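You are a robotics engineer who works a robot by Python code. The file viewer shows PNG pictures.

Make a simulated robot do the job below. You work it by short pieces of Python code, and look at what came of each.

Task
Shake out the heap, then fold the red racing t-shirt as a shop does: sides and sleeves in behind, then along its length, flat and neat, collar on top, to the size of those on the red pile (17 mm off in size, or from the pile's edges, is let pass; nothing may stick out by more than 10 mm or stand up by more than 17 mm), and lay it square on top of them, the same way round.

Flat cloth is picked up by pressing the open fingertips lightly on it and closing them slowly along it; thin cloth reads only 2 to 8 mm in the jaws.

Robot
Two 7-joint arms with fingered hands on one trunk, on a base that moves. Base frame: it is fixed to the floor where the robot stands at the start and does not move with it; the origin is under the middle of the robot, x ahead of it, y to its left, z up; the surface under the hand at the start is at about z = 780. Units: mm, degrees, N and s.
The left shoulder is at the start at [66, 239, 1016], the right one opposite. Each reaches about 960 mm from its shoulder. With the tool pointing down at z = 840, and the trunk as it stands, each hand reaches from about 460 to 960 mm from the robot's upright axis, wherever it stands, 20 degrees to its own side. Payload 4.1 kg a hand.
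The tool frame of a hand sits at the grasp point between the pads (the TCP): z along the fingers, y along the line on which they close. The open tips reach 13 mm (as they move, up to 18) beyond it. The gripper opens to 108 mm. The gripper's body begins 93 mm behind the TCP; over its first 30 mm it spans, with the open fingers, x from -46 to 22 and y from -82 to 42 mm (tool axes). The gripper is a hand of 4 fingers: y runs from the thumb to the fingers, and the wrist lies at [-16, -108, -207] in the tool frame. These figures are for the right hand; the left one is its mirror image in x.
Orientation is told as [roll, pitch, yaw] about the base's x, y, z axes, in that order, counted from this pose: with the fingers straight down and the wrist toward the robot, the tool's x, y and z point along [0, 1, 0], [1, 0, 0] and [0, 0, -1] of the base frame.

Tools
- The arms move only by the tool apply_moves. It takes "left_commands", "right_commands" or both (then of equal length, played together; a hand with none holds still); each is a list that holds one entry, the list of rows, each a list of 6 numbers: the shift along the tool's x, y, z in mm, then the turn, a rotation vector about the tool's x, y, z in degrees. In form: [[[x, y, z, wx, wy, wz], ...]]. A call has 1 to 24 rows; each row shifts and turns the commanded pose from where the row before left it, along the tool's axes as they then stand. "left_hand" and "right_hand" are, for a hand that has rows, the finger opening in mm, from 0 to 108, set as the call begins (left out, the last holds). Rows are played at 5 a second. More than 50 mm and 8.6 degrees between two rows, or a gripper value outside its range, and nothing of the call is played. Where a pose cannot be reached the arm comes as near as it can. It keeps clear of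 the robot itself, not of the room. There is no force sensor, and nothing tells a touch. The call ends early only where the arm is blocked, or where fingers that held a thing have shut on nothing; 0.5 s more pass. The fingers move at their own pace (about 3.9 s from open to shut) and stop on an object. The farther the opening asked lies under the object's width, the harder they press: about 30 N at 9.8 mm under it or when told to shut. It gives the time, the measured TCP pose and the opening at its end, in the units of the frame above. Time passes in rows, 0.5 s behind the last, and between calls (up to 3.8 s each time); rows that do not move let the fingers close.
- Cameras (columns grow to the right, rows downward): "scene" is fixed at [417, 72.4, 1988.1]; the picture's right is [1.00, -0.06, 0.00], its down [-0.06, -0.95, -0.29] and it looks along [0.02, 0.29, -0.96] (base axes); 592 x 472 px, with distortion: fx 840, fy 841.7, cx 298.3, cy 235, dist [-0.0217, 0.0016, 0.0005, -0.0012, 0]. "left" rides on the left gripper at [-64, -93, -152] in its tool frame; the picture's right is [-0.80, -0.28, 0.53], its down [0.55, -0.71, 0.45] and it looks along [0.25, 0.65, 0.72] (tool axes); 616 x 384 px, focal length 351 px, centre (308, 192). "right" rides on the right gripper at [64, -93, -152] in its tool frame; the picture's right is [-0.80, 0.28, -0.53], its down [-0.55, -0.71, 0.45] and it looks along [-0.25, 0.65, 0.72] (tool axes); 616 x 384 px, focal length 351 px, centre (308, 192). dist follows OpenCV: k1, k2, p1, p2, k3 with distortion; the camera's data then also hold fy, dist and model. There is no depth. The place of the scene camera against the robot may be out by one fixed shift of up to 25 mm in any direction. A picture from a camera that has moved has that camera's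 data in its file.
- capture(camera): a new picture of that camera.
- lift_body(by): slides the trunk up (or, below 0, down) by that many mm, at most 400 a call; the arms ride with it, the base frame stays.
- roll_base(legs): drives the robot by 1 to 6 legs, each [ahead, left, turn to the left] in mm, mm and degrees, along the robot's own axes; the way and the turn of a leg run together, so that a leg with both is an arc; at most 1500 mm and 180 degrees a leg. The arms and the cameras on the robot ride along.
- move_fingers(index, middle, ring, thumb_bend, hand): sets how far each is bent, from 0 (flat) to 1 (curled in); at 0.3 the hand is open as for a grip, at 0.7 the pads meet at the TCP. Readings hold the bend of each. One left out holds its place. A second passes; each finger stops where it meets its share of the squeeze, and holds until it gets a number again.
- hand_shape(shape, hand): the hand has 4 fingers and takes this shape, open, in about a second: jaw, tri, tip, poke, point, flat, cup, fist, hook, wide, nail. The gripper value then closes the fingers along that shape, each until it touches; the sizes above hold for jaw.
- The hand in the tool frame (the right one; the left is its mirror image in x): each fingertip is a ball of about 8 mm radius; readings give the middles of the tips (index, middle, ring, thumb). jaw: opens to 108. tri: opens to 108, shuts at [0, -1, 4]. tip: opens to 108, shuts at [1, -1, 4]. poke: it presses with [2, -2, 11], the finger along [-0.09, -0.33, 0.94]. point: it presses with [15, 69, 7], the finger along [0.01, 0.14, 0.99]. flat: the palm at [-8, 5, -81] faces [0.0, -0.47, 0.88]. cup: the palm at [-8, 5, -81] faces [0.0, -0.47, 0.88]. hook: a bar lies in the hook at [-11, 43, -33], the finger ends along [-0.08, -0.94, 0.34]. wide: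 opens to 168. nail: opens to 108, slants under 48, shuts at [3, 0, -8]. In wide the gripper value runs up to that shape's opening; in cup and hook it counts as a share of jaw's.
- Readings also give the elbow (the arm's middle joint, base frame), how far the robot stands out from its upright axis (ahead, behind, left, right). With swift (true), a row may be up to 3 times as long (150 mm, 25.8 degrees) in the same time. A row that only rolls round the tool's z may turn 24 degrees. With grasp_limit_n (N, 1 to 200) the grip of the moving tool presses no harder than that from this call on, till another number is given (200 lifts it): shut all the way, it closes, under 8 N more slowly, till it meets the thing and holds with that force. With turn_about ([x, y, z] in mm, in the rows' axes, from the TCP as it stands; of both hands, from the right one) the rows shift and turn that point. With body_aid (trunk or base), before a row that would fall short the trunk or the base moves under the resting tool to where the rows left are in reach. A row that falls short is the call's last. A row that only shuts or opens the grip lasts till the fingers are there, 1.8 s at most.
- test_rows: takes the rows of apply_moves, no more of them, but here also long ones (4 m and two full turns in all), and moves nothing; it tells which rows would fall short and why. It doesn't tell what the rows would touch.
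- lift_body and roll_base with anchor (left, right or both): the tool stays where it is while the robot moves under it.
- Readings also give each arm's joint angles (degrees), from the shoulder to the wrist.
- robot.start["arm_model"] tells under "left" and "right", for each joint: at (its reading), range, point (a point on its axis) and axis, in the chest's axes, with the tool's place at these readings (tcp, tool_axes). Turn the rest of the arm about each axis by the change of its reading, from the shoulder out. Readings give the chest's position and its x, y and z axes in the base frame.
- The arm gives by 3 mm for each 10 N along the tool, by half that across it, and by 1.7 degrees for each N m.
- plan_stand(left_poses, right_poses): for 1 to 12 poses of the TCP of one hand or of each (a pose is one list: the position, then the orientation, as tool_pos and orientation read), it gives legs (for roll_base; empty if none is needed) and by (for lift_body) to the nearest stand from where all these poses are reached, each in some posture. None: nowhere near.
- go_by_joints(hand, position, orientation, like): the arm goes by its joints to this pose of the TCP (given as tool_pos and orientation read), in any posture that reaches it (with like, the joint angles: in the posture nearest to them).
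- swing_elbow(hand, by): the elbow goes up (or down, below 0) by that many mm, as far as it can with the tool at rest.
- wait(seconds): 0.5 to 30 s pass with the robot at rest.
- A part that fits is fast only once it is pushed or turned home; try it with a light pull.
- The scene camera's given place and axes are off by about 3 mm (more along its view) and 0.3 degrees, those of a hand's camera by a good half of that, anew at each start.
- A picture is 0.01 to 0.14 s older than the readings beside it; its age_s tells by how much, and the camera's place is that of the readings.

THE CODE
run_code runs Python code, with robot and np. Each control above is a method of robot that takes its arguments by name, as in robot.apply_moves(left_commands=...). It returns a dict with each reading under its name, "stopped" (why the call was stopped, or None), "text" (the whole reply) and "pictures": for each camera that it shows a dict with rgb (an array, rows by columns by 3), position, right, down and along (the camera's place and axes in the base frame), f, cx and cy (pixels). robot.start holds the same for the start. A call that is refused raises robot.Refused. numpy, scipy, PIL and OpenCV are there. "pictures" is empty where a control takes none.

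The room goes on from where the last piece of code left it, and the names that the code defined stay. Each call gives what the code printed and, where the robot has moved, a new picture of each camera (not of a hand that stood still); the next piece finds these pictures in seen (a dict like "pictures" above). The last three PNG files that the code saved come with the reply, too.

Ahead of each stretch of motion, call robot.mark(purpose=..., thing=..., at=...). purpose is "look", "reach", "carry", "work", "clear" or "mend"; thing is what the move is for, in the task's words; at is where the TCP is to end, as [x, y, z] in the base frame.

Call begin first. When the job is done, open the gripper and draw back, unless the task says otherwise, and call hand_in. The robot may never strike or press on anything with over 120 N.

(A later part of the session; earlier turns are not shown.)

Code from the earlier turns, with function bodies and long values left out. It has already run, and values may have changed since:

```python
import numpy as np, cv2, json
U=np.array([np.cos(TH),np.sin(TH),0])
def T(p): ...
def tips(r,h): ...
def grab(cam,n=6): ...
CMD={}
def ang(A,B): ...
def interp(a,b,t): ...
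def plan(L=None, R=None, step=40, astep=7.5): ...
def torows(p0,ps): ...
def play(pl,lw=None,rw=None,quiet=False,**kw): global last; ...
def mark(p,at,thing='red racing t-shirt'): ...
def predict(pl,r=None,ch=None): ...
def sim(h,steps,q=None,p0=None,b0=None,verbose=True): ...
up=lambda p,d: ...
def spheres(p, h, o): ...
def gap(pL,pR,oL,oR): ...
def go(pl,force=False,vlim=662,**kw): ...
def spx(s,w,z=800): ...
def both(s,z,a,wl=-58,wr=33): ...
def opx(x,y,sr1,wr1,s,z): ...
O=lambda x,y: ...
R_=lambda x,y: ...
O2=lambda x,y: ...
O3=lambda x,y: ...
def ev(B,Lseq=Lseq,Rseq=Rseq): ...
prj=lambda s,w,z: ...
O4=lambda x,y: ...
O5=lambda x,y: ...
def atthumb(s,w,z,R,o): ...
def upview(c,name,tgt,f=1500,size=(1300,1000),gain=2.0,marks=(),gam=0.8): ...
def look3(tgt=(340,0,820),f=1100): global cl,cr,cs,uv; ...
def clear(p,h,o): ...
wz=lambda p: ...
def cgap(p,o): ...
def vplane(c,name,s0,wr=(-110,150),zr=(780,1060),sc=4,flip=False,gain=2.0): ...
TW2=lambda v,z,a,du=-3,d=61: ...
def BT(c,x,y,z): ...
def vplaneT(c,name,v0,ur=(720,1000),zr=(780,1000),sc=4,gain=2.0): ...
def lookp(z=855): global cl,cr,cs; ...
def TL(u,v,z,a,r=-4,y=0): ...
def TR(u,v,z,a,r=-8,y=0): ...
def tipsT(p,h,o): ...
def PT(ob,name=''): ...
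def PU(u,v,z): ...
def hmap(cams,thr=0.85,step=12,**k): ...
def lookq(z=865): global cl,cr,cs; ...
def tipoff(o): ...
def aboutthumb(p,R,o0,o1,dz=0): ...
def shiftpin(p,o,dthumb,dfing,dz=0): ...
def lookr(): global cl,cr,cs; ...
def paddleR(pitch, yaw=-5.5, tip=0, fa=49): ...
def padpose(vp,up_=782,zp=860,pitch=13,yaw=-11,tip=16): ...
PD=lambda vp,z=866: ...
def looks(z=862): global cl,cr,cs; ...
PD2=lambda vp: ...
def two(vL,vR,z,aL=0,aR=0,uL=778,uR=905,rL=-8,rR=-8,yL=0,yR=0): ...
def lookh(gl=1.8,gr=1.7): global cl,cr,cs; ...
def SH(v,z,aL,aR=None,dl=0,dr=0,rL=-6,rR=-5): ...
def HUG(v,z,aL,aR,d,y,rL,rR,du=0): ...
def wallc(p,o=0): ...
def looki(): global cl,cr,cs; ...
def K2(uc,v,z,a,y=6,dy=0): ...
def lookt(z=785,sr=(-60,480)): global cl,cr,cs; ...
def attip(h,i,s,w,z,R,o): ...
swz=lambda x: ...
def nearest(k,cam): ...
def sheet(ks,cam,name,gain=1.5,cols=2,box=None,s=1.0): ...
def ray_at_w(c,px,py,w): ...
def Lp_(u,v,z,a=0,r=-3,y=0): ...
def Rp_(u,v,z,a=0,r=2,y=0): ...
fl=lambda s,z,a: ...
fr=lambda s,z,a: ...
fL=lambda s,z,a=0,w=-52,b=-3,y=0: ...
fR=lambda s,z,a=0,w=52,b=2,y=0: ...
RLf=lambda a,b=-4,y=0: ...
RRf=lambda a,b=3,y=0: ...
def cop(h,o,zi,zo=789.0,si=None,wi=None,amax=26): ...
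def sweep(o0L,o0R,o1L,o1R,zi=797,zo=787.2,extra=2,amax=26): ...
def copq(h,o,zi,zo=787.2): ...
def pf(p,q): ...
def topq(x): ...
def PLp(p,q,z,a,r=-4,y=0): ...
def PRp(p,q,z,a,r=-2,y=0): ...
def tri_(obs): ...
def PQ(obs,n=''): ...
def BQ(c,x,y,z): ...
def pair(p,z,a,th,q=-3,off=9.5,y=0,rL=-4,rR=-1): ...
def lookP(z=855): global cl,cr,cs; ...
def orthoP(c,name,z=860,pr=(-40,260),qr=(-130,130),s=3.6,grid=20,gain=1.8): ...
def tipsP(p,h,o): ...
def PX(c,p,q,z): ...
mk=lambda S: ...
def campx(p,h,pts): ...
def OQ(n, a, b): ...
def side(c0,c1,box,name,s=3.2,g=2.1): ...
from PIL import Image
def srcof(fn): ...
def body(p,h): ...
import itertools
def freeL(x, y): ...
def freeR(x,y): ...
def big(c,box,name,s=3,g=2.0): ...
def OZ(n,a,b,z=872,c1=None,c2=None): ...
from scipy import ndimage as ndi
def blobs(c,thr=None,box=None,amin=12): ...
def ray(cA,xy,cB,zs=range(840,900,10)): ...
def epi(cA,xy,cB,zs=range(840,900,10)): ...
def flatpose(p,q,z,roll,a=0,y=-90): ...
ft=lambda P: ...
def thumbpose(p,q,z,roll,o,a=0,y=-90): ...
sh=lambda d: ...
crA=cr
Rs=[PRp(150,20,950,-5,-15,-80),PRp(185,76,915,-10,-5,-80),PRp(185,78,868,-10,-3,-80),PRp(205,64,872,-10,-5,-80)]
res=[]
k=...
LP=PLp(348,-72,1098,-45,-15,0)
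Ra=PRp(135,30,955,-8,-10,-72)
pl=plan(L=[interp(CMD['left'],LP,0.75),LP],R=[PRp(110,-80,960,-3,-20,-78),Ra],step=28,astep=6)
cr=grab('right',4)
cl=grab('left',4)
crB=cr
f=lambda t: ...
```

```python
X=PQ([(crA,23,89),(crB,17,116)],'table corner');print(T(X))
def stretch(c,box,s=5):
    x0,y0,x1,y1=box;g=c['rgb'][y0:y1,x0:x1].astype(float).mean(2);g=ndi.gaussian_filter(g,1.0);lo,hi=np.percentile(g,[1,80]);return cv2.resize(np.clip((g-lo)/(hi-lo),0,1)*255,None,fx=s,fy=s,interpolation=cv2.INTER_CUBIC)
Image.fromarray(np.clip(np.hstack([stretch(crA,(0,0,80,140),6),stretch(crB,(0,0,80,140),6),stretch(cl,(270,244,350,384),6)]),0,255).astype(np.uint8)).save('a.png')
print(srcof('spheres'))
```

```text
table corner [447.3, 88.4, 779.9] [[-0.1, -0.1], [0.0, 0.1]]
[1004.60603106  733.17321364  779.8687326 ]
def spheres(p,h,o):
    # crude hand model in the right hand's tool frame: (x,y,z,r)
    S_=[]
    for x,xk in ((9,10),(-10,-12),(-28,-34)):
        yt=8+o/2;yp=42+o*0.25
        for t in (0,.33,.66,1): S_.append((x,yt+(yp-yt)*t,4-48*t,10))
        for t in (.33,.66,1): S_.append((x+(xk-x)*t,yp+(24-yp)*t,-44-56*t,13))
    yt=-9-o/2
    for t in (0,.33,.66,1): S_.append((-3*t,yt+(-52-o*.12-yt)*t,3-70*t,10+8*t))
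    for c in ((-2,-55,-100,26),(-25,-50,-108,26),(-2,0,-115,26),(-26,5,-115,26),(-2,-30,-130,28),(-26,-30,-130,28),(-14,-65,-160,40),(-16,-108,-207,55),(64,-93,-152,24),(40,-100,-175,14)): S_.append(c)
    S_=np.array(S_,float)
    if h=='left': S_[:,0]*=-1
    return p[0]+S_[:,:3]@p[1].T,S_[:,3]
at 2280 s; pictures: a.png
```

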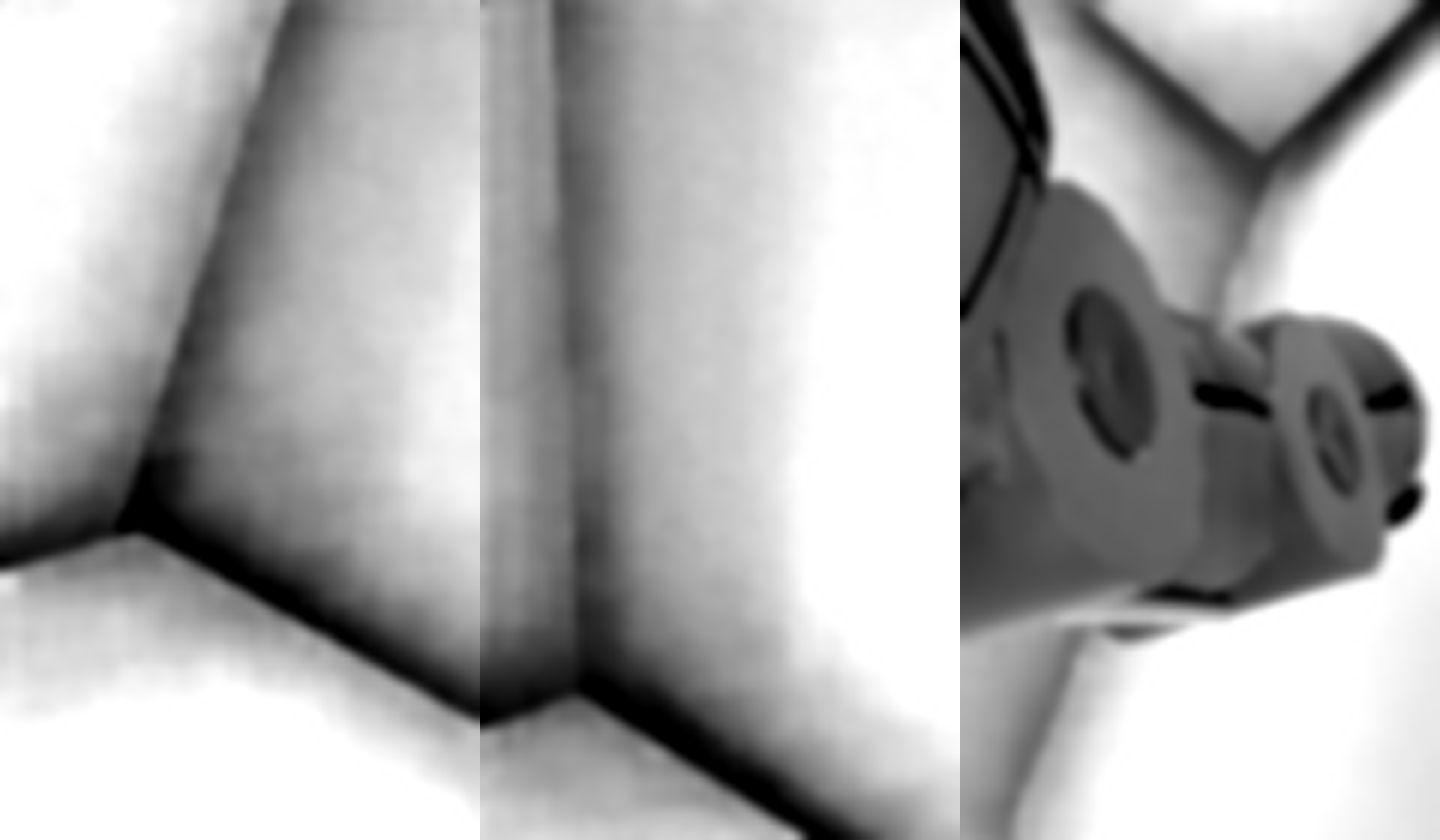

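```python
def umax(p,h,o):
    A,rr=spheres(p,h,o);return round(float((A@U+rr).max()))
for a,r_,y in ((10,-22,-15),(8,-28,-20),(6,-20,-30),(12,-30,-10),(5,-25,0)):
    G_=PRp(203,74,867,a,r_,y);E_=PRp(219,60,872,a,r_,y)
    way=[interp(CMD['right'],up(G_,55),0.5),up(G_,55),G_,E_]
    print((a,r_,y),tipsP(G_,'right',32),'umax',umax(G_,'right',32),'gap',[gap(CMD['left'],p,40,32)[0] for p in way])
    q,rs=sim('right',[(p,None) for p in way],verbose=False);print(' ',q.round(0),np.round(rs).tolist())
    pl=plan(R=way,step=30,astep=7);n=len(pl['right']);idx=np.unique(np.linspace(0,n-1,min(n,24)).round().astype(int))
    print(' ',robot.test_rows(right_commands=[torows(CMD['right'],[pl['right'][i] for i in idx])])['text'].split('\n')[0][:220])
```

```text
(10, -22, -15) [[228, 74, 860], [223, 91, 868], [220, 105, 879], [179, 70, 865]] umax 989 gap [100, 79, 99, 81]
  [  88.   11. -103.   45.   72.  -32.   18.] [[0.0, 102.0, 48.0], [0.0, 168.0, 39.0], [0.0, 180.0, 36.0], [0.0, 193.0, 34.0]]
  every row is in reach
(8, -28, -20) [[228, 76, 862], [222, 92, 871], [216, 104, 883], [179, 69, 862]] umax 988 gap [101, 84, 114, 96]
  [  87.   14. -110.   53.   46.  -29.   48.] [[0.0, 99.0, 47.0], [0.0, 148.0, 38.0], [0.0, 157.0, 37.0], [0.0, 170.0, 37.0]]
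  every row is in reach
(6, -20, -30) [[228, 79, 864], [219, 95, 870], [210, 108, 880], [181, 64, 861]] umax 990 gap [92, 86, 107, 90]
  [  86.   13. -105.   50.   53.  -33.   50.] [[0.0, 99.0, 49.0], [0.0, 152.0, 42.0], [0.0, 162.0, 38.0], [0.0, 175.0, 36.0]]
  every row is in reach
(12, -30, -10) [[227, 73, 859], [225, 89, 869], [223, 102, 882], [178, 72, 866]] umax 987 gap [97, 79, 100, 84]
  [  89.   12. -111.   50.   61.  -29.   26.] [[0.0, 105.0, 46.0], [0.0, 165.0, 37.0], [0.0, 175.0, 36.0], [0.0, 188.0, 35.0]]
  every row is in reach
(5, -25, 0) [[227, 68, 860], [227, 85, 868], [227, 99, 879], [179, 76, 865]] umax 985 gap [104, 88, 121, 102]
  [  87.   13. -100.   45.   87.  -27.  -10.] [[0.0, 91.0, 46.0], [0.0, 158.0, 40.0], [0.0, 171.0, 37.0], [0.0, 182.0, 36.0]]
  every row is in reach
at 2280 s; pictures: scene
```

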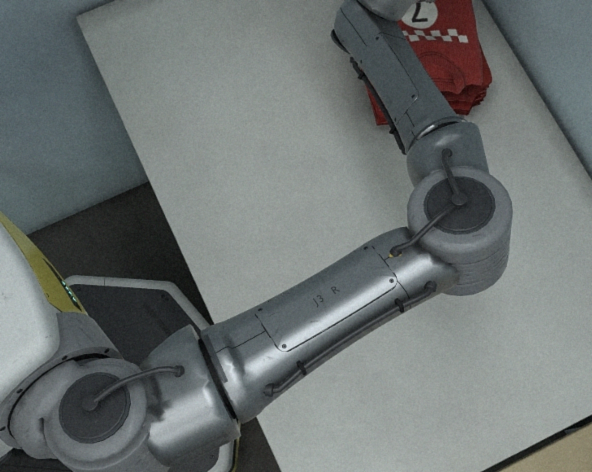

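```python
G_=PRp(202,69,867,11,-16,-20)
way=[interp(CMD['right'],up(G_,55),0.5),up(G_,45),up(G_,14),G_]
print(tipsP(G_,'right',32),umax(G_,'right',44),[gap(CMD['left'],p,40,32)[0] for p in way])
pl=plan(R=way,step=[25,25,12,5],astep=6.5);predict(pl)
mark('reach',G_)
r=go(pl,rw=32)
print(r['right_fingertips'],[topq(x) for x in tips(r,'right')])
cr=grab('right',4);cl=grab('left',4);cs=grab('scene',6)
big(cr,(60,60,440,384),'a.png',s=3.2);big(cl,(80,0,340,160),'b.png',s=4.5,g=2.4)
```

```text
[[227, 70, 860], [221, 87, 866], [216, 102, 876], [178, 63, 865]] 988 [93, 73, 84, 89]
right q [ 87.  10. -98.  42.  76. -37.  15.] elbow [ 609.  191. 1146.] vmax 191.0 zmin 1146.0 err 0.0
t=2284.4 stopped=None
 left: uvz=[ 828.1  668.1 1098.7] rpy_t=[  7.7  46.7 -97.8] w=39.2 q=[102.9, 34.7, -98.1, 31.9, -71.9, 86.0, 77.1] el=[ 470.  628. 1299.]
 right: uvz=[938.9 494.6 868.9] rpy_t=[-19.4   1.1  58.7] w=32.8 q=[88.1, 12.7, -100.2, 46.2, 75.0, -36.2, 18.9] el=[ 612.  180. 1157.]
 base uv=[110. 224.] hd=16.2 chest z=1171.8
 err {'right': [0.1, -1.5, 1.9]}
[[10.0, 22.7, 3.6], [-10.2, 23.7, 5.1], [-28.4, 23.6, 0.1], [-2.1, -23.5, 3.0]] [[224.6, 69.5, 861.7], [218.8, 88.2, 867.0], [213.5, 102.8, 877.8], [177.4, 64.0, 867.2]]
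at 2284 s; pictures: scene, right, a.png, b.png
```

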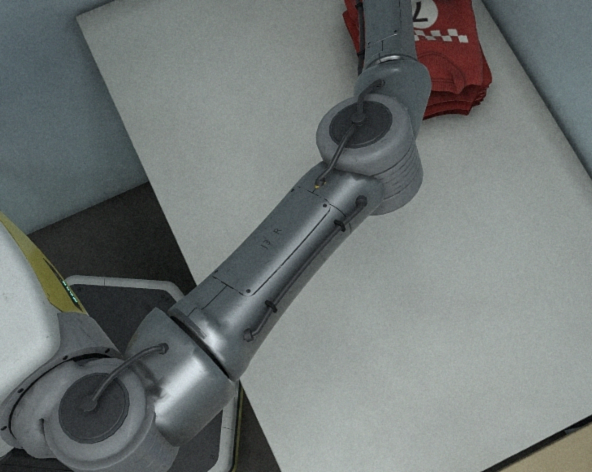

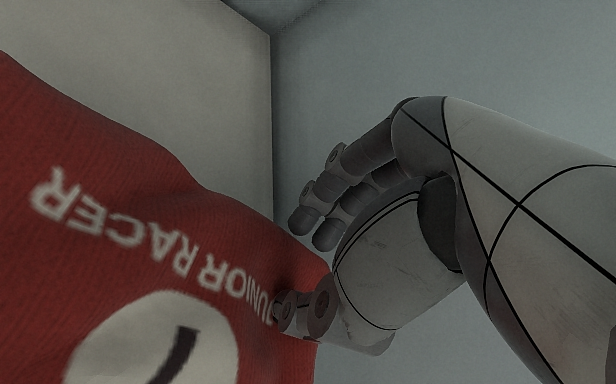

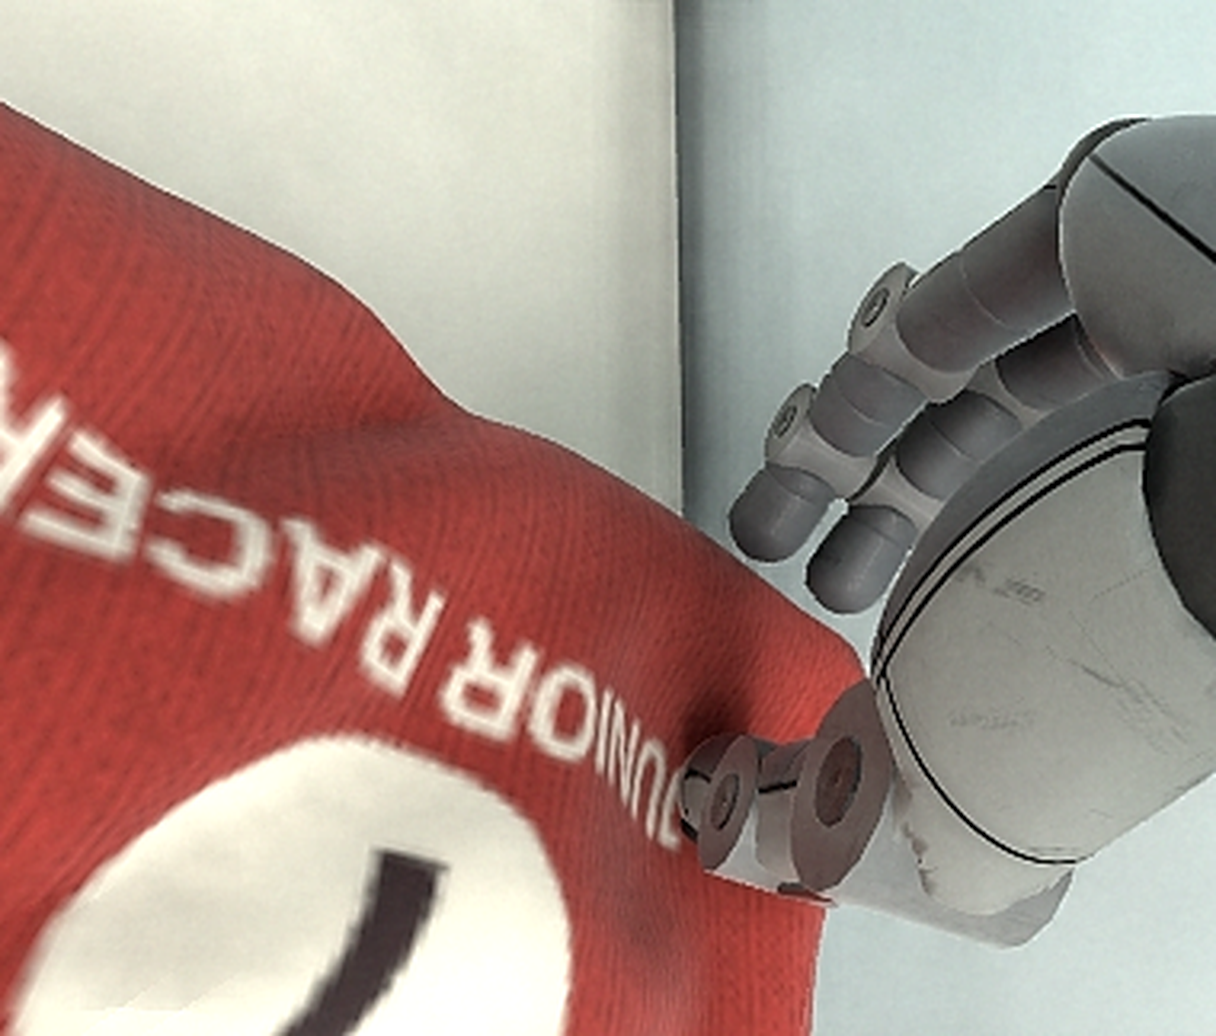

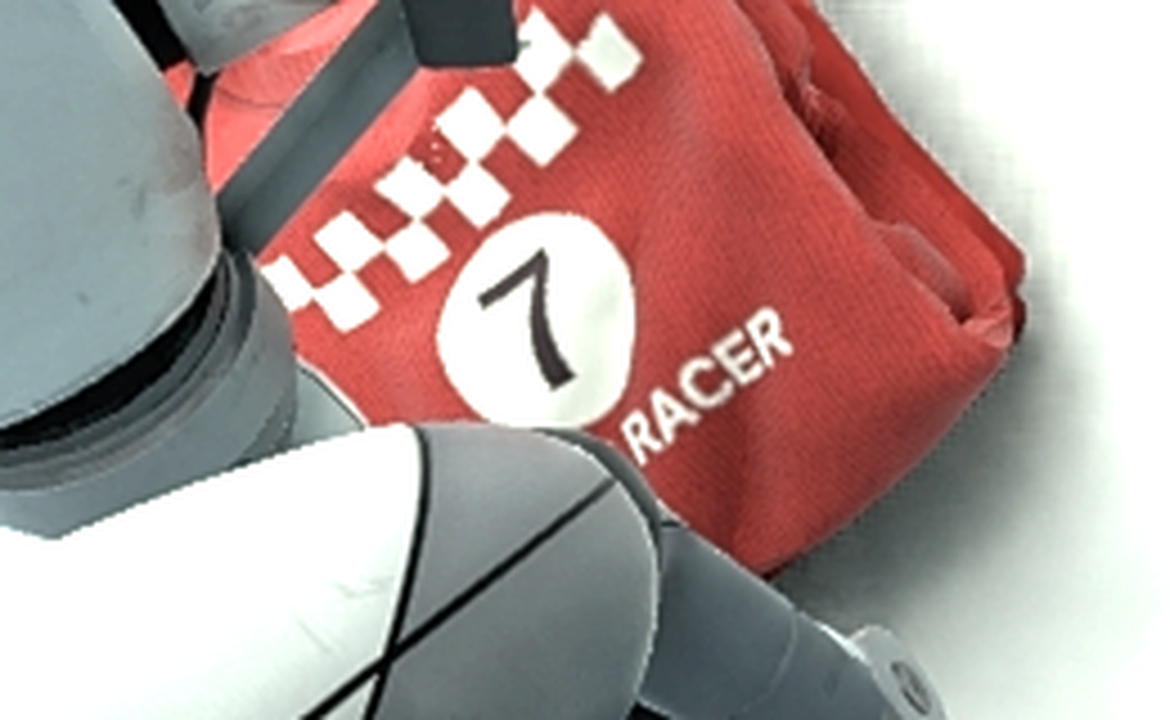

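```python
G2=PRp(200,69,861.5,15,-16,-20)
print(tipsP(G2,'right',32),tipsP(G2,'right',6))
pl=plan(R=[G2],step=2.5,astep=2);predict(pl)
mark('reach',G2)
r=go(pl,quiet=True);print(r['right_fingertips'],[topq(x) for x in tips(r,'right')])
cr0=grab('right',3);cl0=cl;cs0=cs
r=play({'right':[G2]*3},rw=0,grasp_limit_n=12)
print(r['right_fingertips'],[topq(x) for x in tips(r,'right')])
cr=grab('right',4);cl=grab('left',4);cs=grab('scene',6)
side(cr0,cr,(130,140,390,384),'a.png',s=2.8,g=2.0);side(cl0,cl,(130,0,330,150),'b.png',s=3.6,g=2.4)
```

```text
[[224, 71, 853], [218, 88, 860], [214, 102, 870], [176, 62, 861]] [[212, 66, 854], [206, 83, 861], [202, 98, 871], [188, 65, 860]]
right q [  87.    6. -100.   36.   80.  -40.   10.] elbow [ 597.  213. 1140.] vmax 213.0 zmin 1140.0 err 0.0
[[10.0, 22.7, 3.6], [-10.2, 23.7, 5.1], [-28.4, 23.6, 0.1], [-0.7, -24.9, 3.3]] [[222.5, 69.5, 854.8], [217.0, 88.1, 860.6], [212.4, 102.5, 871.9], [175.0, 61.9, 862.8]]
t=2288.5 stopped=None
 left: uvz=[ 828.1  668.9 1098.6] rpy_t=[  7.7  46.7 -97.8] w=39.2 q=[102.9, 34.6, -98.1, 31.7, -71.9, 86.1, 77.0] el=[ 470.  627. 1298.]
 right: uvz=[938.1 493.4 864.1] rpy_t=[-21.5   4.7  58.2] w=0.0 q=[88.1, 8.8, -100.2, 40.0, 78.3, -39.9, 13.2] el=[ 601.  203. 1150.]
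 base uv=[110. 224.] hd=16.2 chest z=1171.8
 err {'right': [-0.3, -0.8, 2.6]}
[[8.6, 6.8, 4.9], [-8.0, 5.8, 5.9], [-27.4, 0.3, 0.2], [-0.1, -10.9, 4.8]] [[207.1, 65.3, 855.9], [201.0, 79.9, 861.1], [191.2, 93.2, 873.9], [188.0, 66.6, 860.6]]
at 2288 s; pictures: scene, right, a.png, b.png
```

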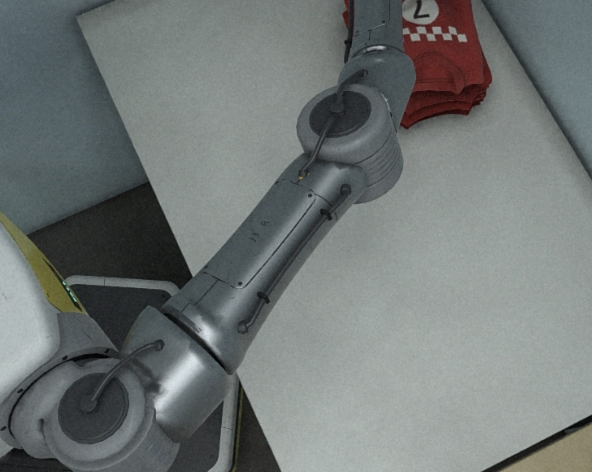

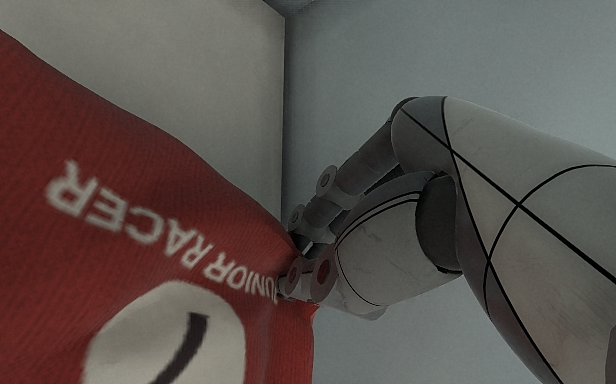

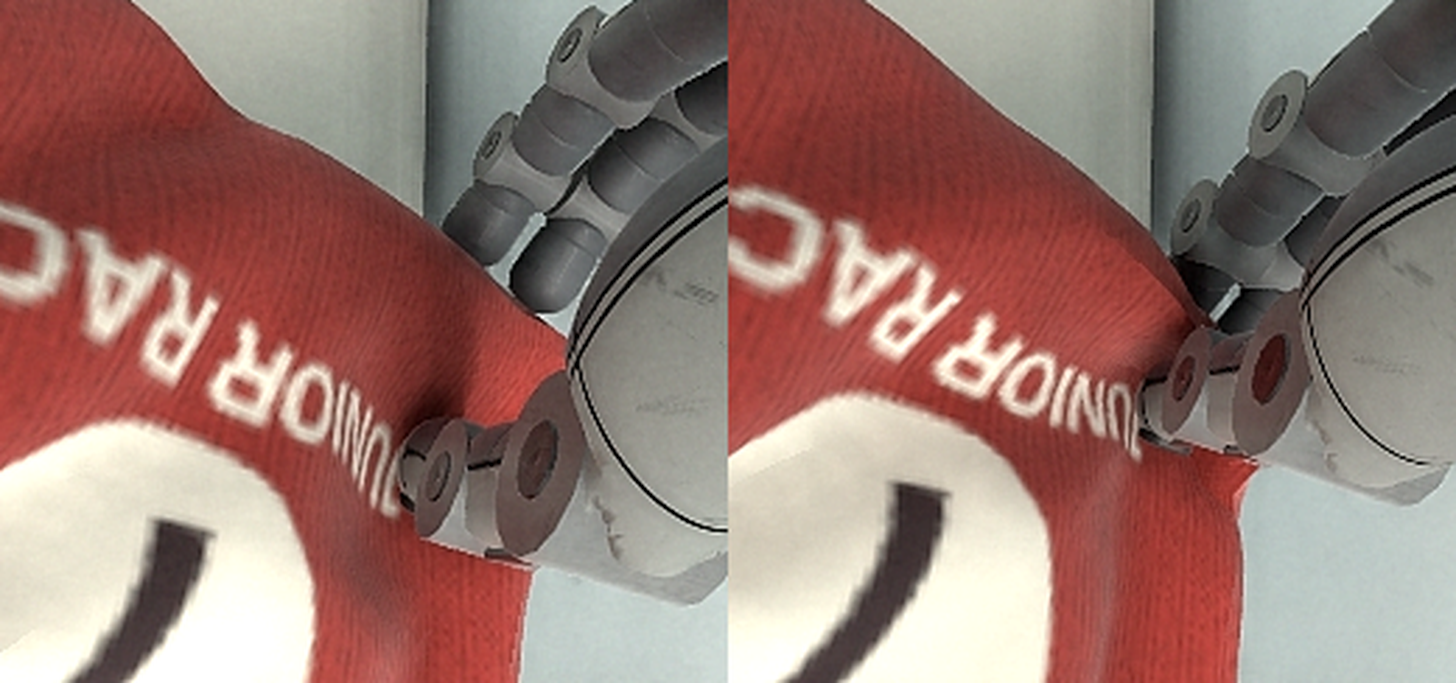

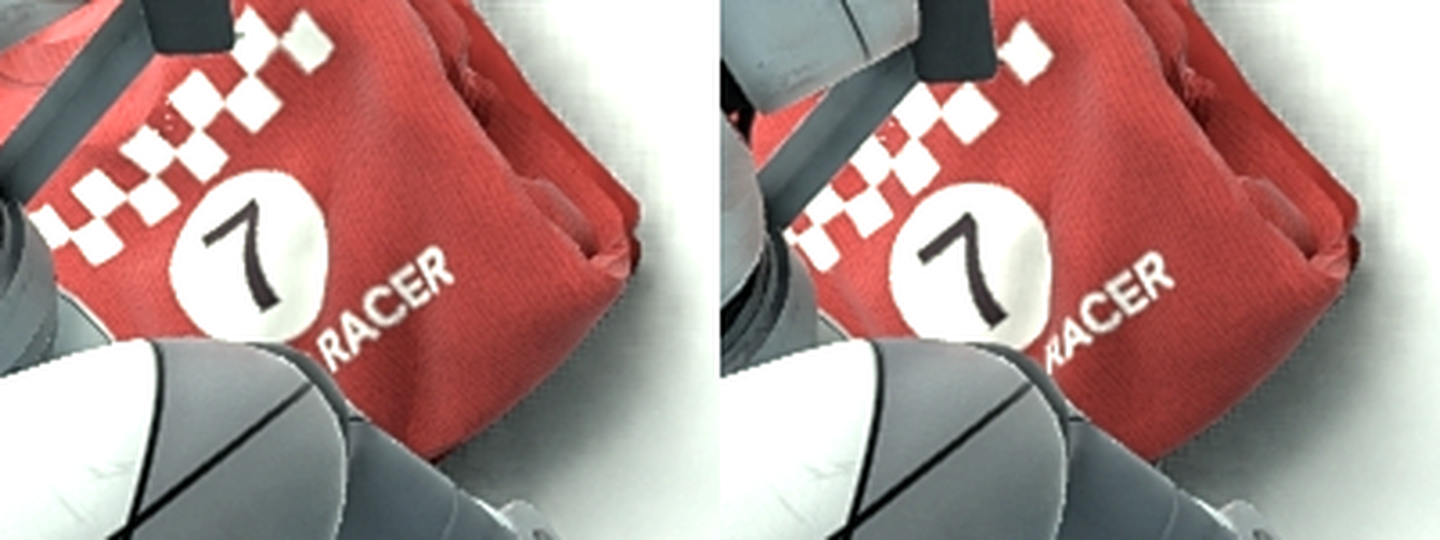

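```python
E_=PRp(214,56,868,13,-16,-16)
pl=plan(R=[PRp(201,68,866,14,-16,-20),E_],step=[3,3.5],astep=2);predict(pl)
mark('work',E_)
r=go(pl);print(r['right_fingertips'],[topq(x) for x in tips(r,'right')])
cr0=cr;cr=grab('right',4);cl=grab('left',4);cs=grab('scene',6)
side(cr0,cr,(60,100,390,384),'a.png',s=2.2,g=2.0);side(cl0,cl,(130,0,330,150),'b.png',s=3.6,g=2.4);side(cs0,cs,(340,0,510,140),'c.png',s=4.2,g=1.7)
```

```text
right q [ 88.   6. -97.  35.  83. -39.   4.] elbow [ 595.  218. 1143.] vmax 218.0 zmin 1142.0 err 0.0
t=2290.6 stopped=None
 left: uvz=[ 828.3  668.8 1098.6] rpy_t=[  7.7  46.7 -97.8] w=39.2 q=[102.9, 34.6, -98.1, 31.8, -71.9, 86.1, 77.0] el=[ 470.  627. 1298.]
 right: uvz=[928.7 509.4 869.8] rpy_t=[-20.1   4.5  61.8] w=0.0 q=[88.4, 8.0, -97.6, 39.3, 81.0, -39.8, 7.7] el=[ 598.  208. 1151.]
 base uv=[110. 224.] hd=16.2 chest z=1171.8
 err {'right': [0.4, -1.0, 1.8]}
[[8.6, 6.8, 4.9], [-8.0, 5.8, 5.9], [-27.4, 0.3, 0.2], [-0.1, -10.9, 4.8]] [[220.9, 52.3, 861.7], [215.6, 67.4, 866.6], [206.4, 81.6, 879.0], [201.9, 55.0, 866.2]]
at 2291 s; pictures: scene, right, a.png, b.png, c.png
```

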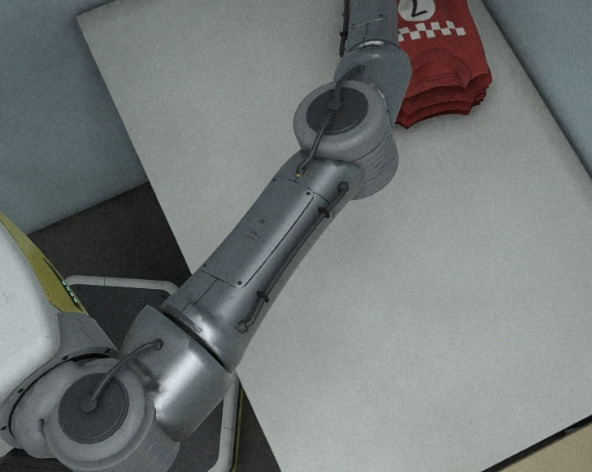

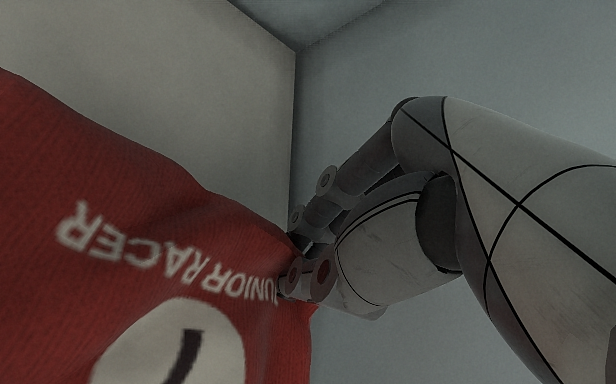

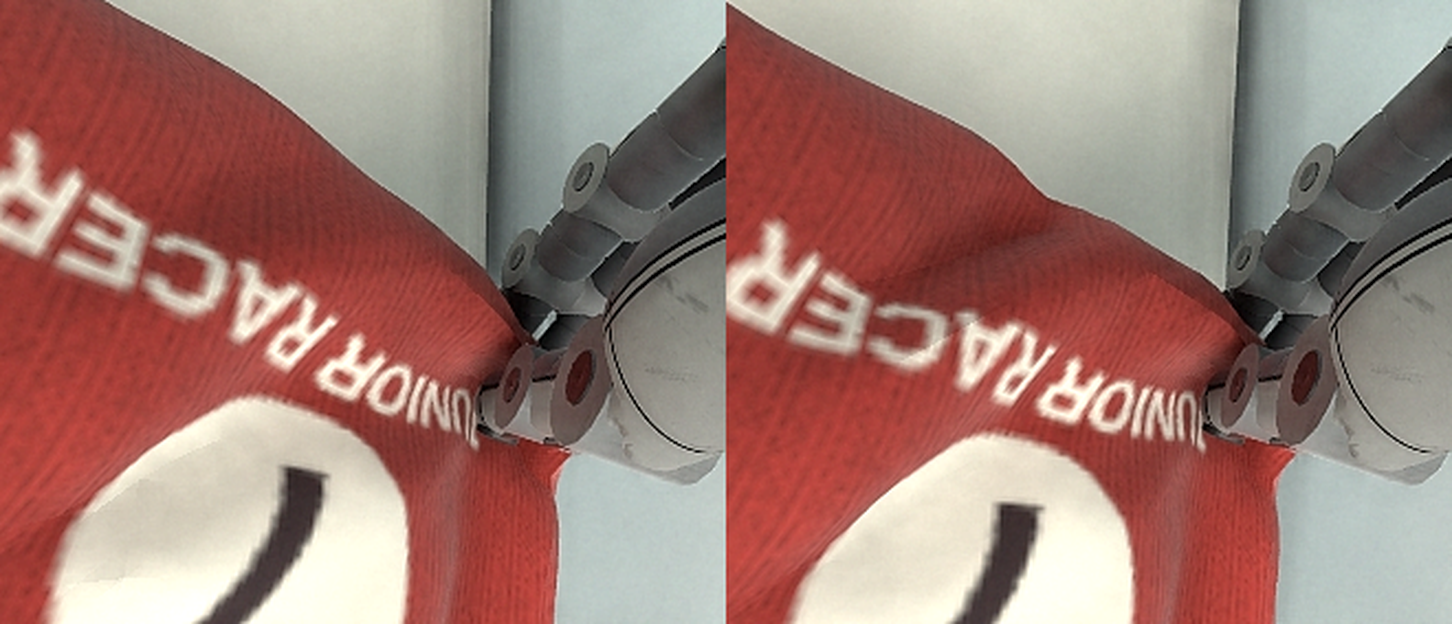

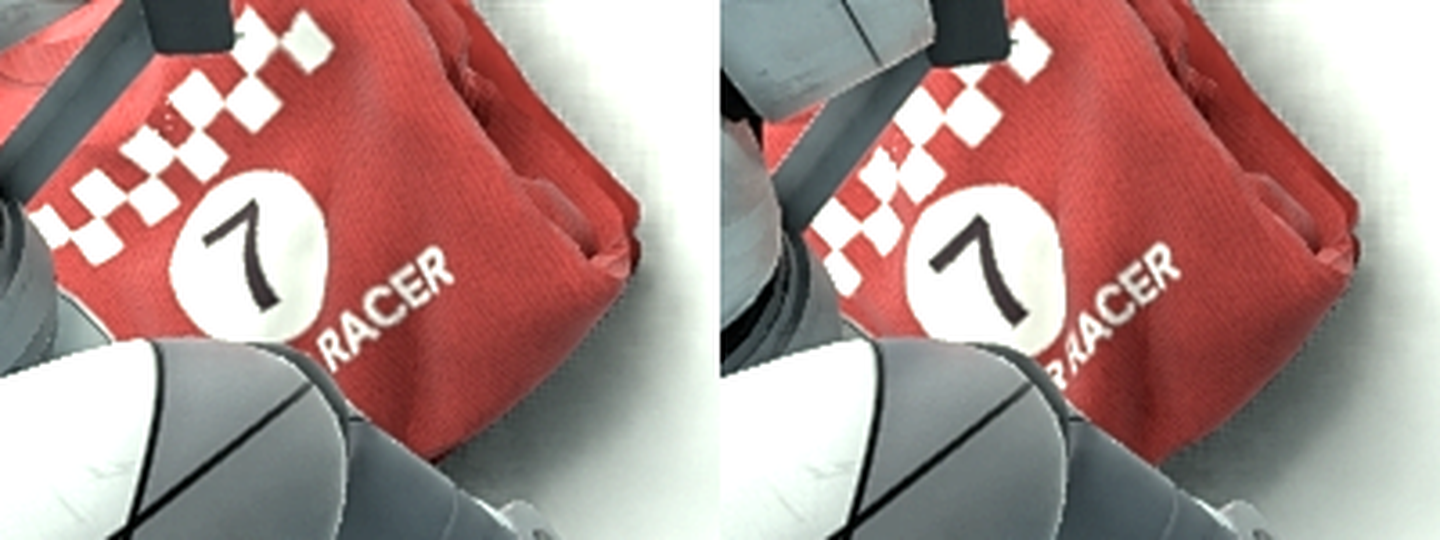

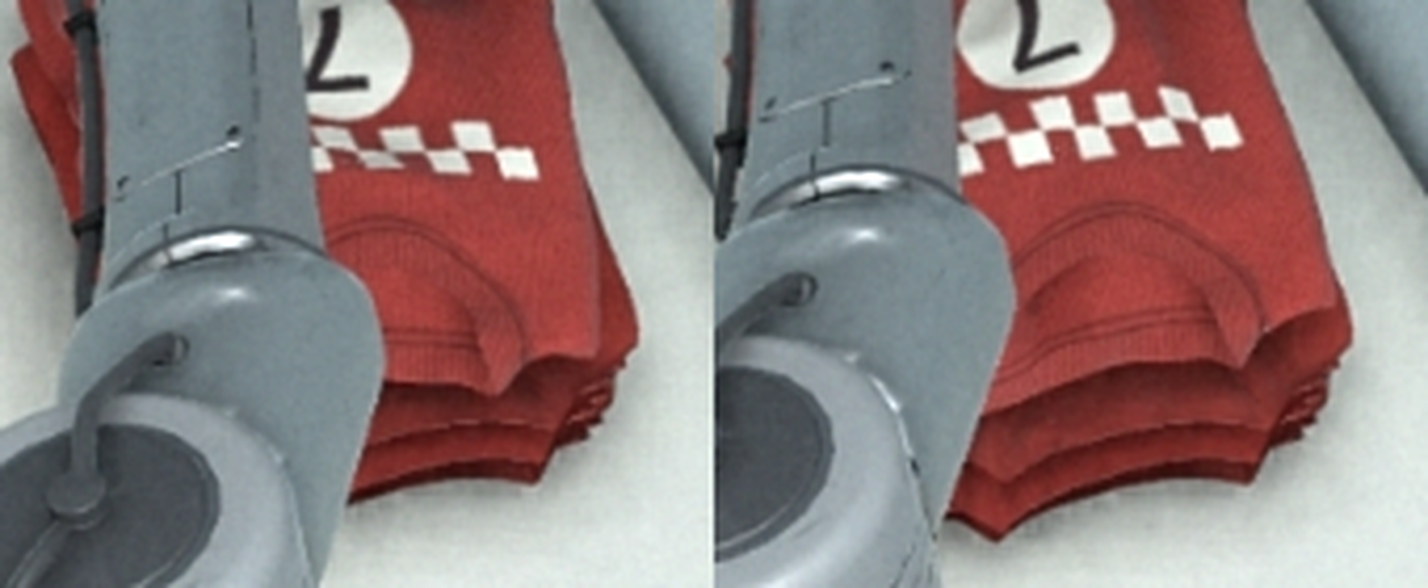

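```python
orthoP(cs,'c0.png',z=865)
D_=PRp(214,57,863,11,-16,-16)
mark('clear',PRp(150,70,960,0,-10,-10))
r=go(plan(R=[D_],step=3,astep=2),quiet=True)
c=CMD['right'];sh=lambda d:(c[0]+c[1]@np.array(d,float),c[1])
r=play({'right':[sh([0,1.8*i,-0.6*i]) for i in range(1,6)]+[sh([0,9,-3])]*2},rw=26,quiet=True)
print(r['right_gripper_width'],[topq(x) for x in tips(r,'right')])
c=CMD['right'];V_=PRp(60,85,985,4,-8,-10)
print(campx(V_,'right',[(220,90,865),(228,-90,865),(20,80,860),(15,-55,855),(120,-95,855)]),umax(V_,'right',26))
pl=plan(R=[up(c,18),up(c,50),V_],step=[6,16,32],astep=6);predict(pl)
r=go(pl)
cr=grab('right',4);cl=grab('left',4);cs=grab('scene',6);crC=cr
orthoP(cr,'a.png',z=870);orthoP(cl,'b.png',z=865,gain=2.4);orthoP(cs,'c.png',z=865)
```

```text
28.1 [[244.8, 57.2, 859.3], [239.9, 75.3, 865.8], [235.5, 89.7, 874.7], [201.3, 53.0, 865.6]]
[(258, 145), (78, 17), (174, 351), (-71, 292), (-23, 111)] 975
right q [ 93.  42. -90.  74.  97. -42.  -4.] elbow [ 647.    9. 1243.] vmax 229.0 zmin 1139.0 err 0.0
t=2298.4 stopped=None
 left: uvz=[ 828.7  668.2 1098.5] rpy_t=[  7.6  46.7 -97.8] w=39.2 q=[102.5, 34.6, -96.5, 31.6, -73.3, 86.5, 77.1] el=[ 470.  628. 1296.]
 right: uvz=[926.6 353.  986.6] rpy_t=[-8.8  0.8 68.9] w=28.1 q=[92.9, 42.7, -90.5, 75.3, 96.4, -41.5, -3.4] el=[ 642.    4. 1251.]
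 base uv=[110. 224.] hd=16.2 chest z=1171.5
 err {'right': [-0.8, -0.7, 1.6]}
at 2298 s; pictures: scene, right, a.png, b.png, c.png
```

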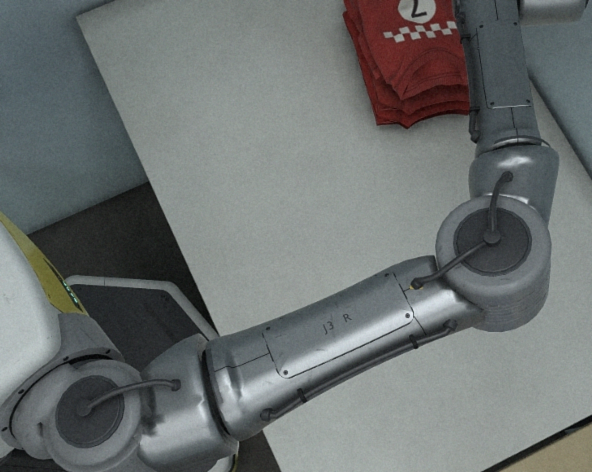

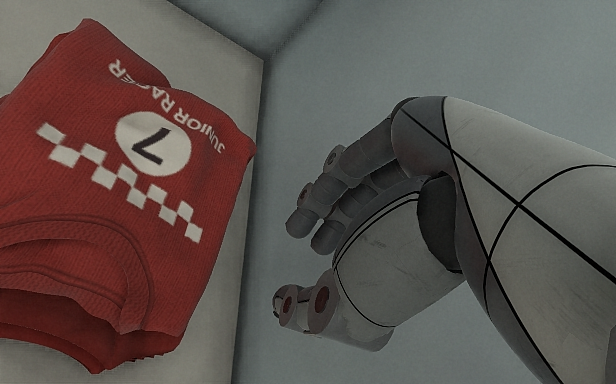

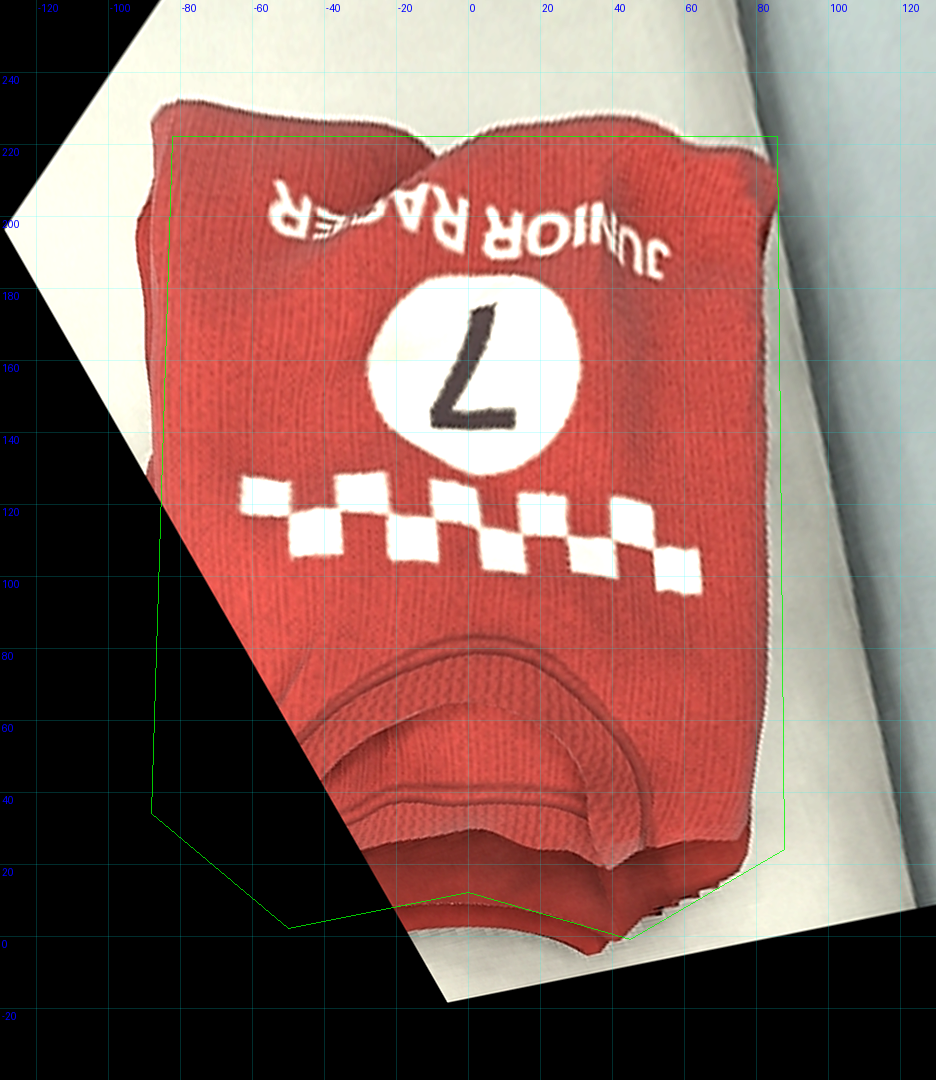

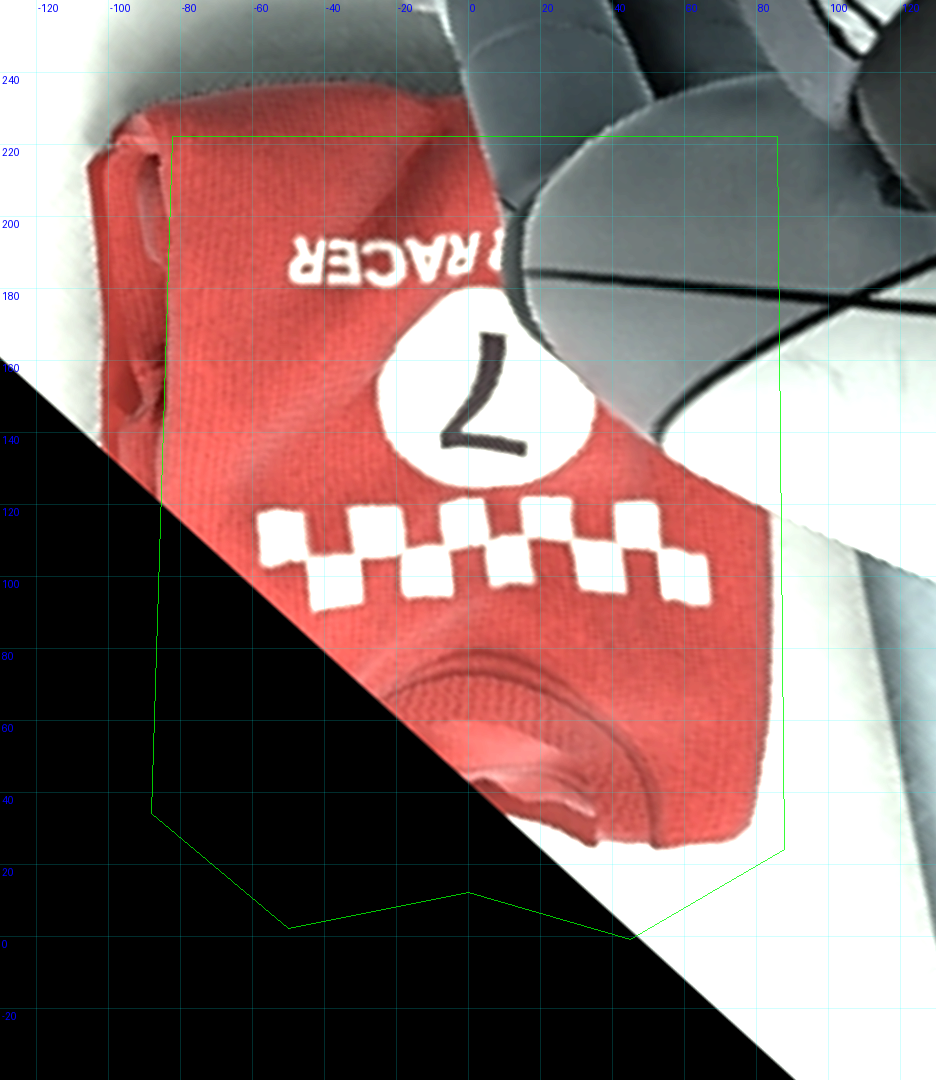

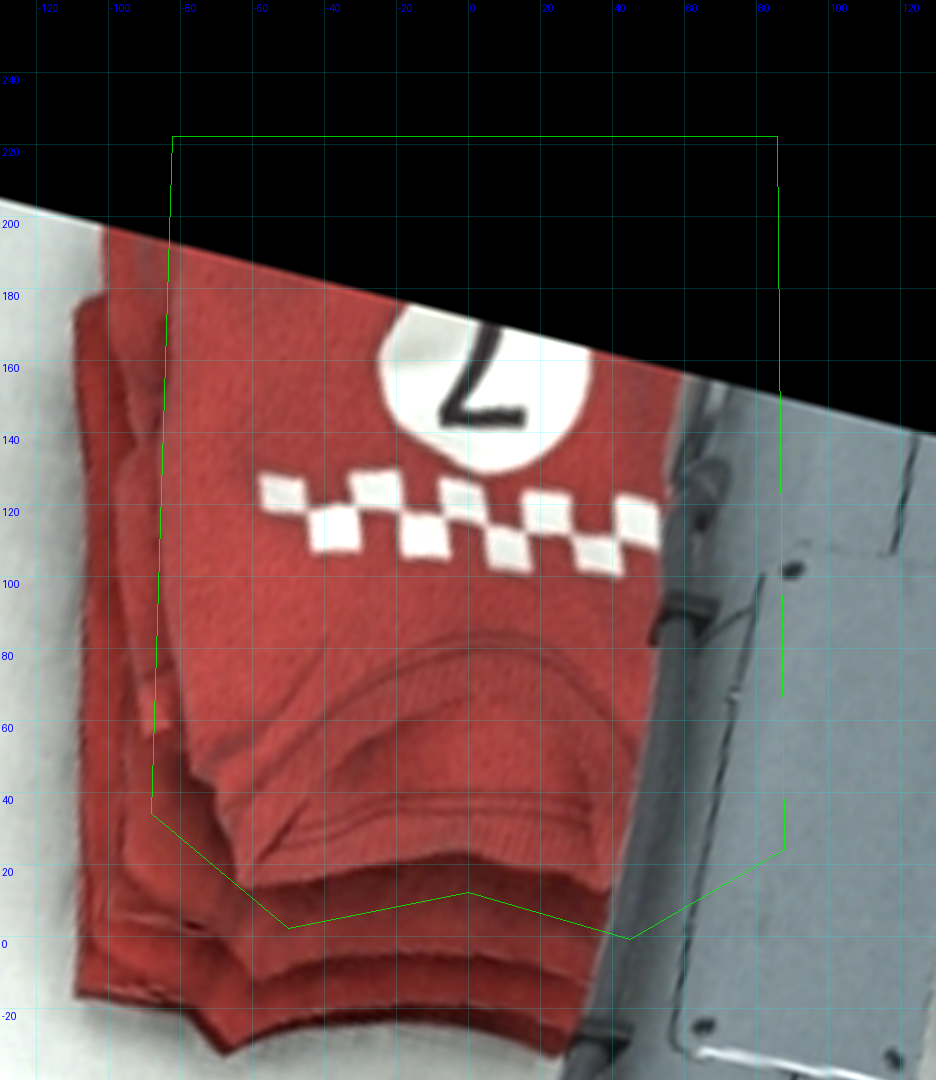

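```python
f=lambda t:(260-t[1]/3.6,t[0]/3.6-130)
def O3(n,a=None,b=None,c=None,zs=(870,865,865)):
    obs=[(cam,*PX(cam,*f(t),z)) for cam,t,z in zip((cr,cl,cs),(a,b,c),zs) if t is not None];return PQ(obs,n)
for n,a,b,c in (('sq1',(266,496),(282,538),(283,495)),('sq2',(316,532),(335,581),(335,530)),('sq3',(362,492),(376,532),(375,490)),('sq4',(413,537),(427,572),(424,536)),('sq5',(455,502),(464,522),(462,499)),('sq6',(503,551),(510,562),(509,551)),('sq7',(543,514),(546,519),(547,513)),('sq8',(592,557),(601,566),(598,554)),('sq9',(632,520),(637,524),None),('sq10',(678,571),(685,578),None),
  ('7c',(433,427),(443,444),(442,427)),('7e',(515,420),(526,450),(524,418)),('7f',(489,305),(492,335),None),('R',(275,182),(297,237),None),('A',(405,188),(412,236),None),('neck seam',(478,637),(482,650),(487,633)),('neck edge',(470,703),(470,712),(470,700)),('fartip',(608,868),(595,846),(603,890)),('farsh',(745,838),(745,838),None),('neartip',None,None,(240,885))):
    if sum(x is not None for x in (a,b,c))>1: O3(n,a,b,c)
print([BQ(cs,*PX(cs,*f((240,885)),865),z) for z in (845,850,855)])
big(cr,(0,0,300,384),'a.png',s=3)
```

```text
sq1 [116.9, -54.6, 878.2] [[-0.4, 1.3], [-0.3, 0.2], [-0.1, -0.9]]
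sq2 [106.3, -40.9, 880.1] [[-0.2, 1.4], [-0.3, 0.2], [-0.2, -0.9]]
sq3 [118.3, -29.1, 877.7] [[-0.6, 1.0], [-0.3, 0.3], [-0.0, -0.8]]
sq4 [106.8, -15.1, 876.1] [[-0.4, 1.4], [-0.2, 0.1], [-0.0, -0.9]]
sq5 [118.5, -3.6, 872.5] [[-0.3, 0.9], [-0.2, 0.2], [-0.0, -0.7]]
sq6 [106.1, 10.1, 869.5] [[-0.2, 1.4], [-0.2, 0.1], [-0.2, -0.9]]
sq7 [117.2, 21.1, 867.9] [[-0.6, 1.1], [-0.4, 0.4], [-0.2, -0.7]]
sq8 [105.0, 34.9, 869.3] [[0.1, 0.9], [-0.0, 0.0], [-0.0, -0.7]]
sq9 [116.2, 45.6, 868.5] [[-0.5, -0.0], [-0.2, 0.2]]
sq10 [101.6, 58.3, 869.2] [[-0.4, -0.0], [-0.1, 0.2]]
7c [139.3, -9.2, 871.7] [[0.1, 1.5], [-0.2, -0.0], [-0.3, -0.9]]
7e [139.3, 12.4, 875.2] [[-0.4, 0.8], [-0.4, 0.3], [-0.1, -0.6]]
7f [170.8, 4.0, 875.2] [[-1.8, -0.3], [-0.7, 1.0]]
R [199.0, -52.0, 882.0] [[-0.1, 0.0], [-0.0, 0.0]]
A [198.8, -19.0, 879.4] [[-2.1, -0.5], [-0.8, 1.2]]
neck seam [82.3, 3.0, 870.3] [[-0.1, 0.9], [-0.7, 0.7], [-0.6, -0.4]]
neck edge [64.6, 0.0, 868.5] [[-1.5, 0.4], [-0.3, 0.7], [0.2, -0.5]]
fartip [18.8, 41.2, 855.2] [[-2.9, 2.7], [-0.2, 1.2], [-0.2, -1.1]]
farsh [27.7, 77.6, 865.7] [[-1.4, -0.0], [-0.5, 0.6]]
[[23.0, -58.3], [20.8, -59.5], [18.6, -60.8]]
at 2298 s; pictures: a.png
```

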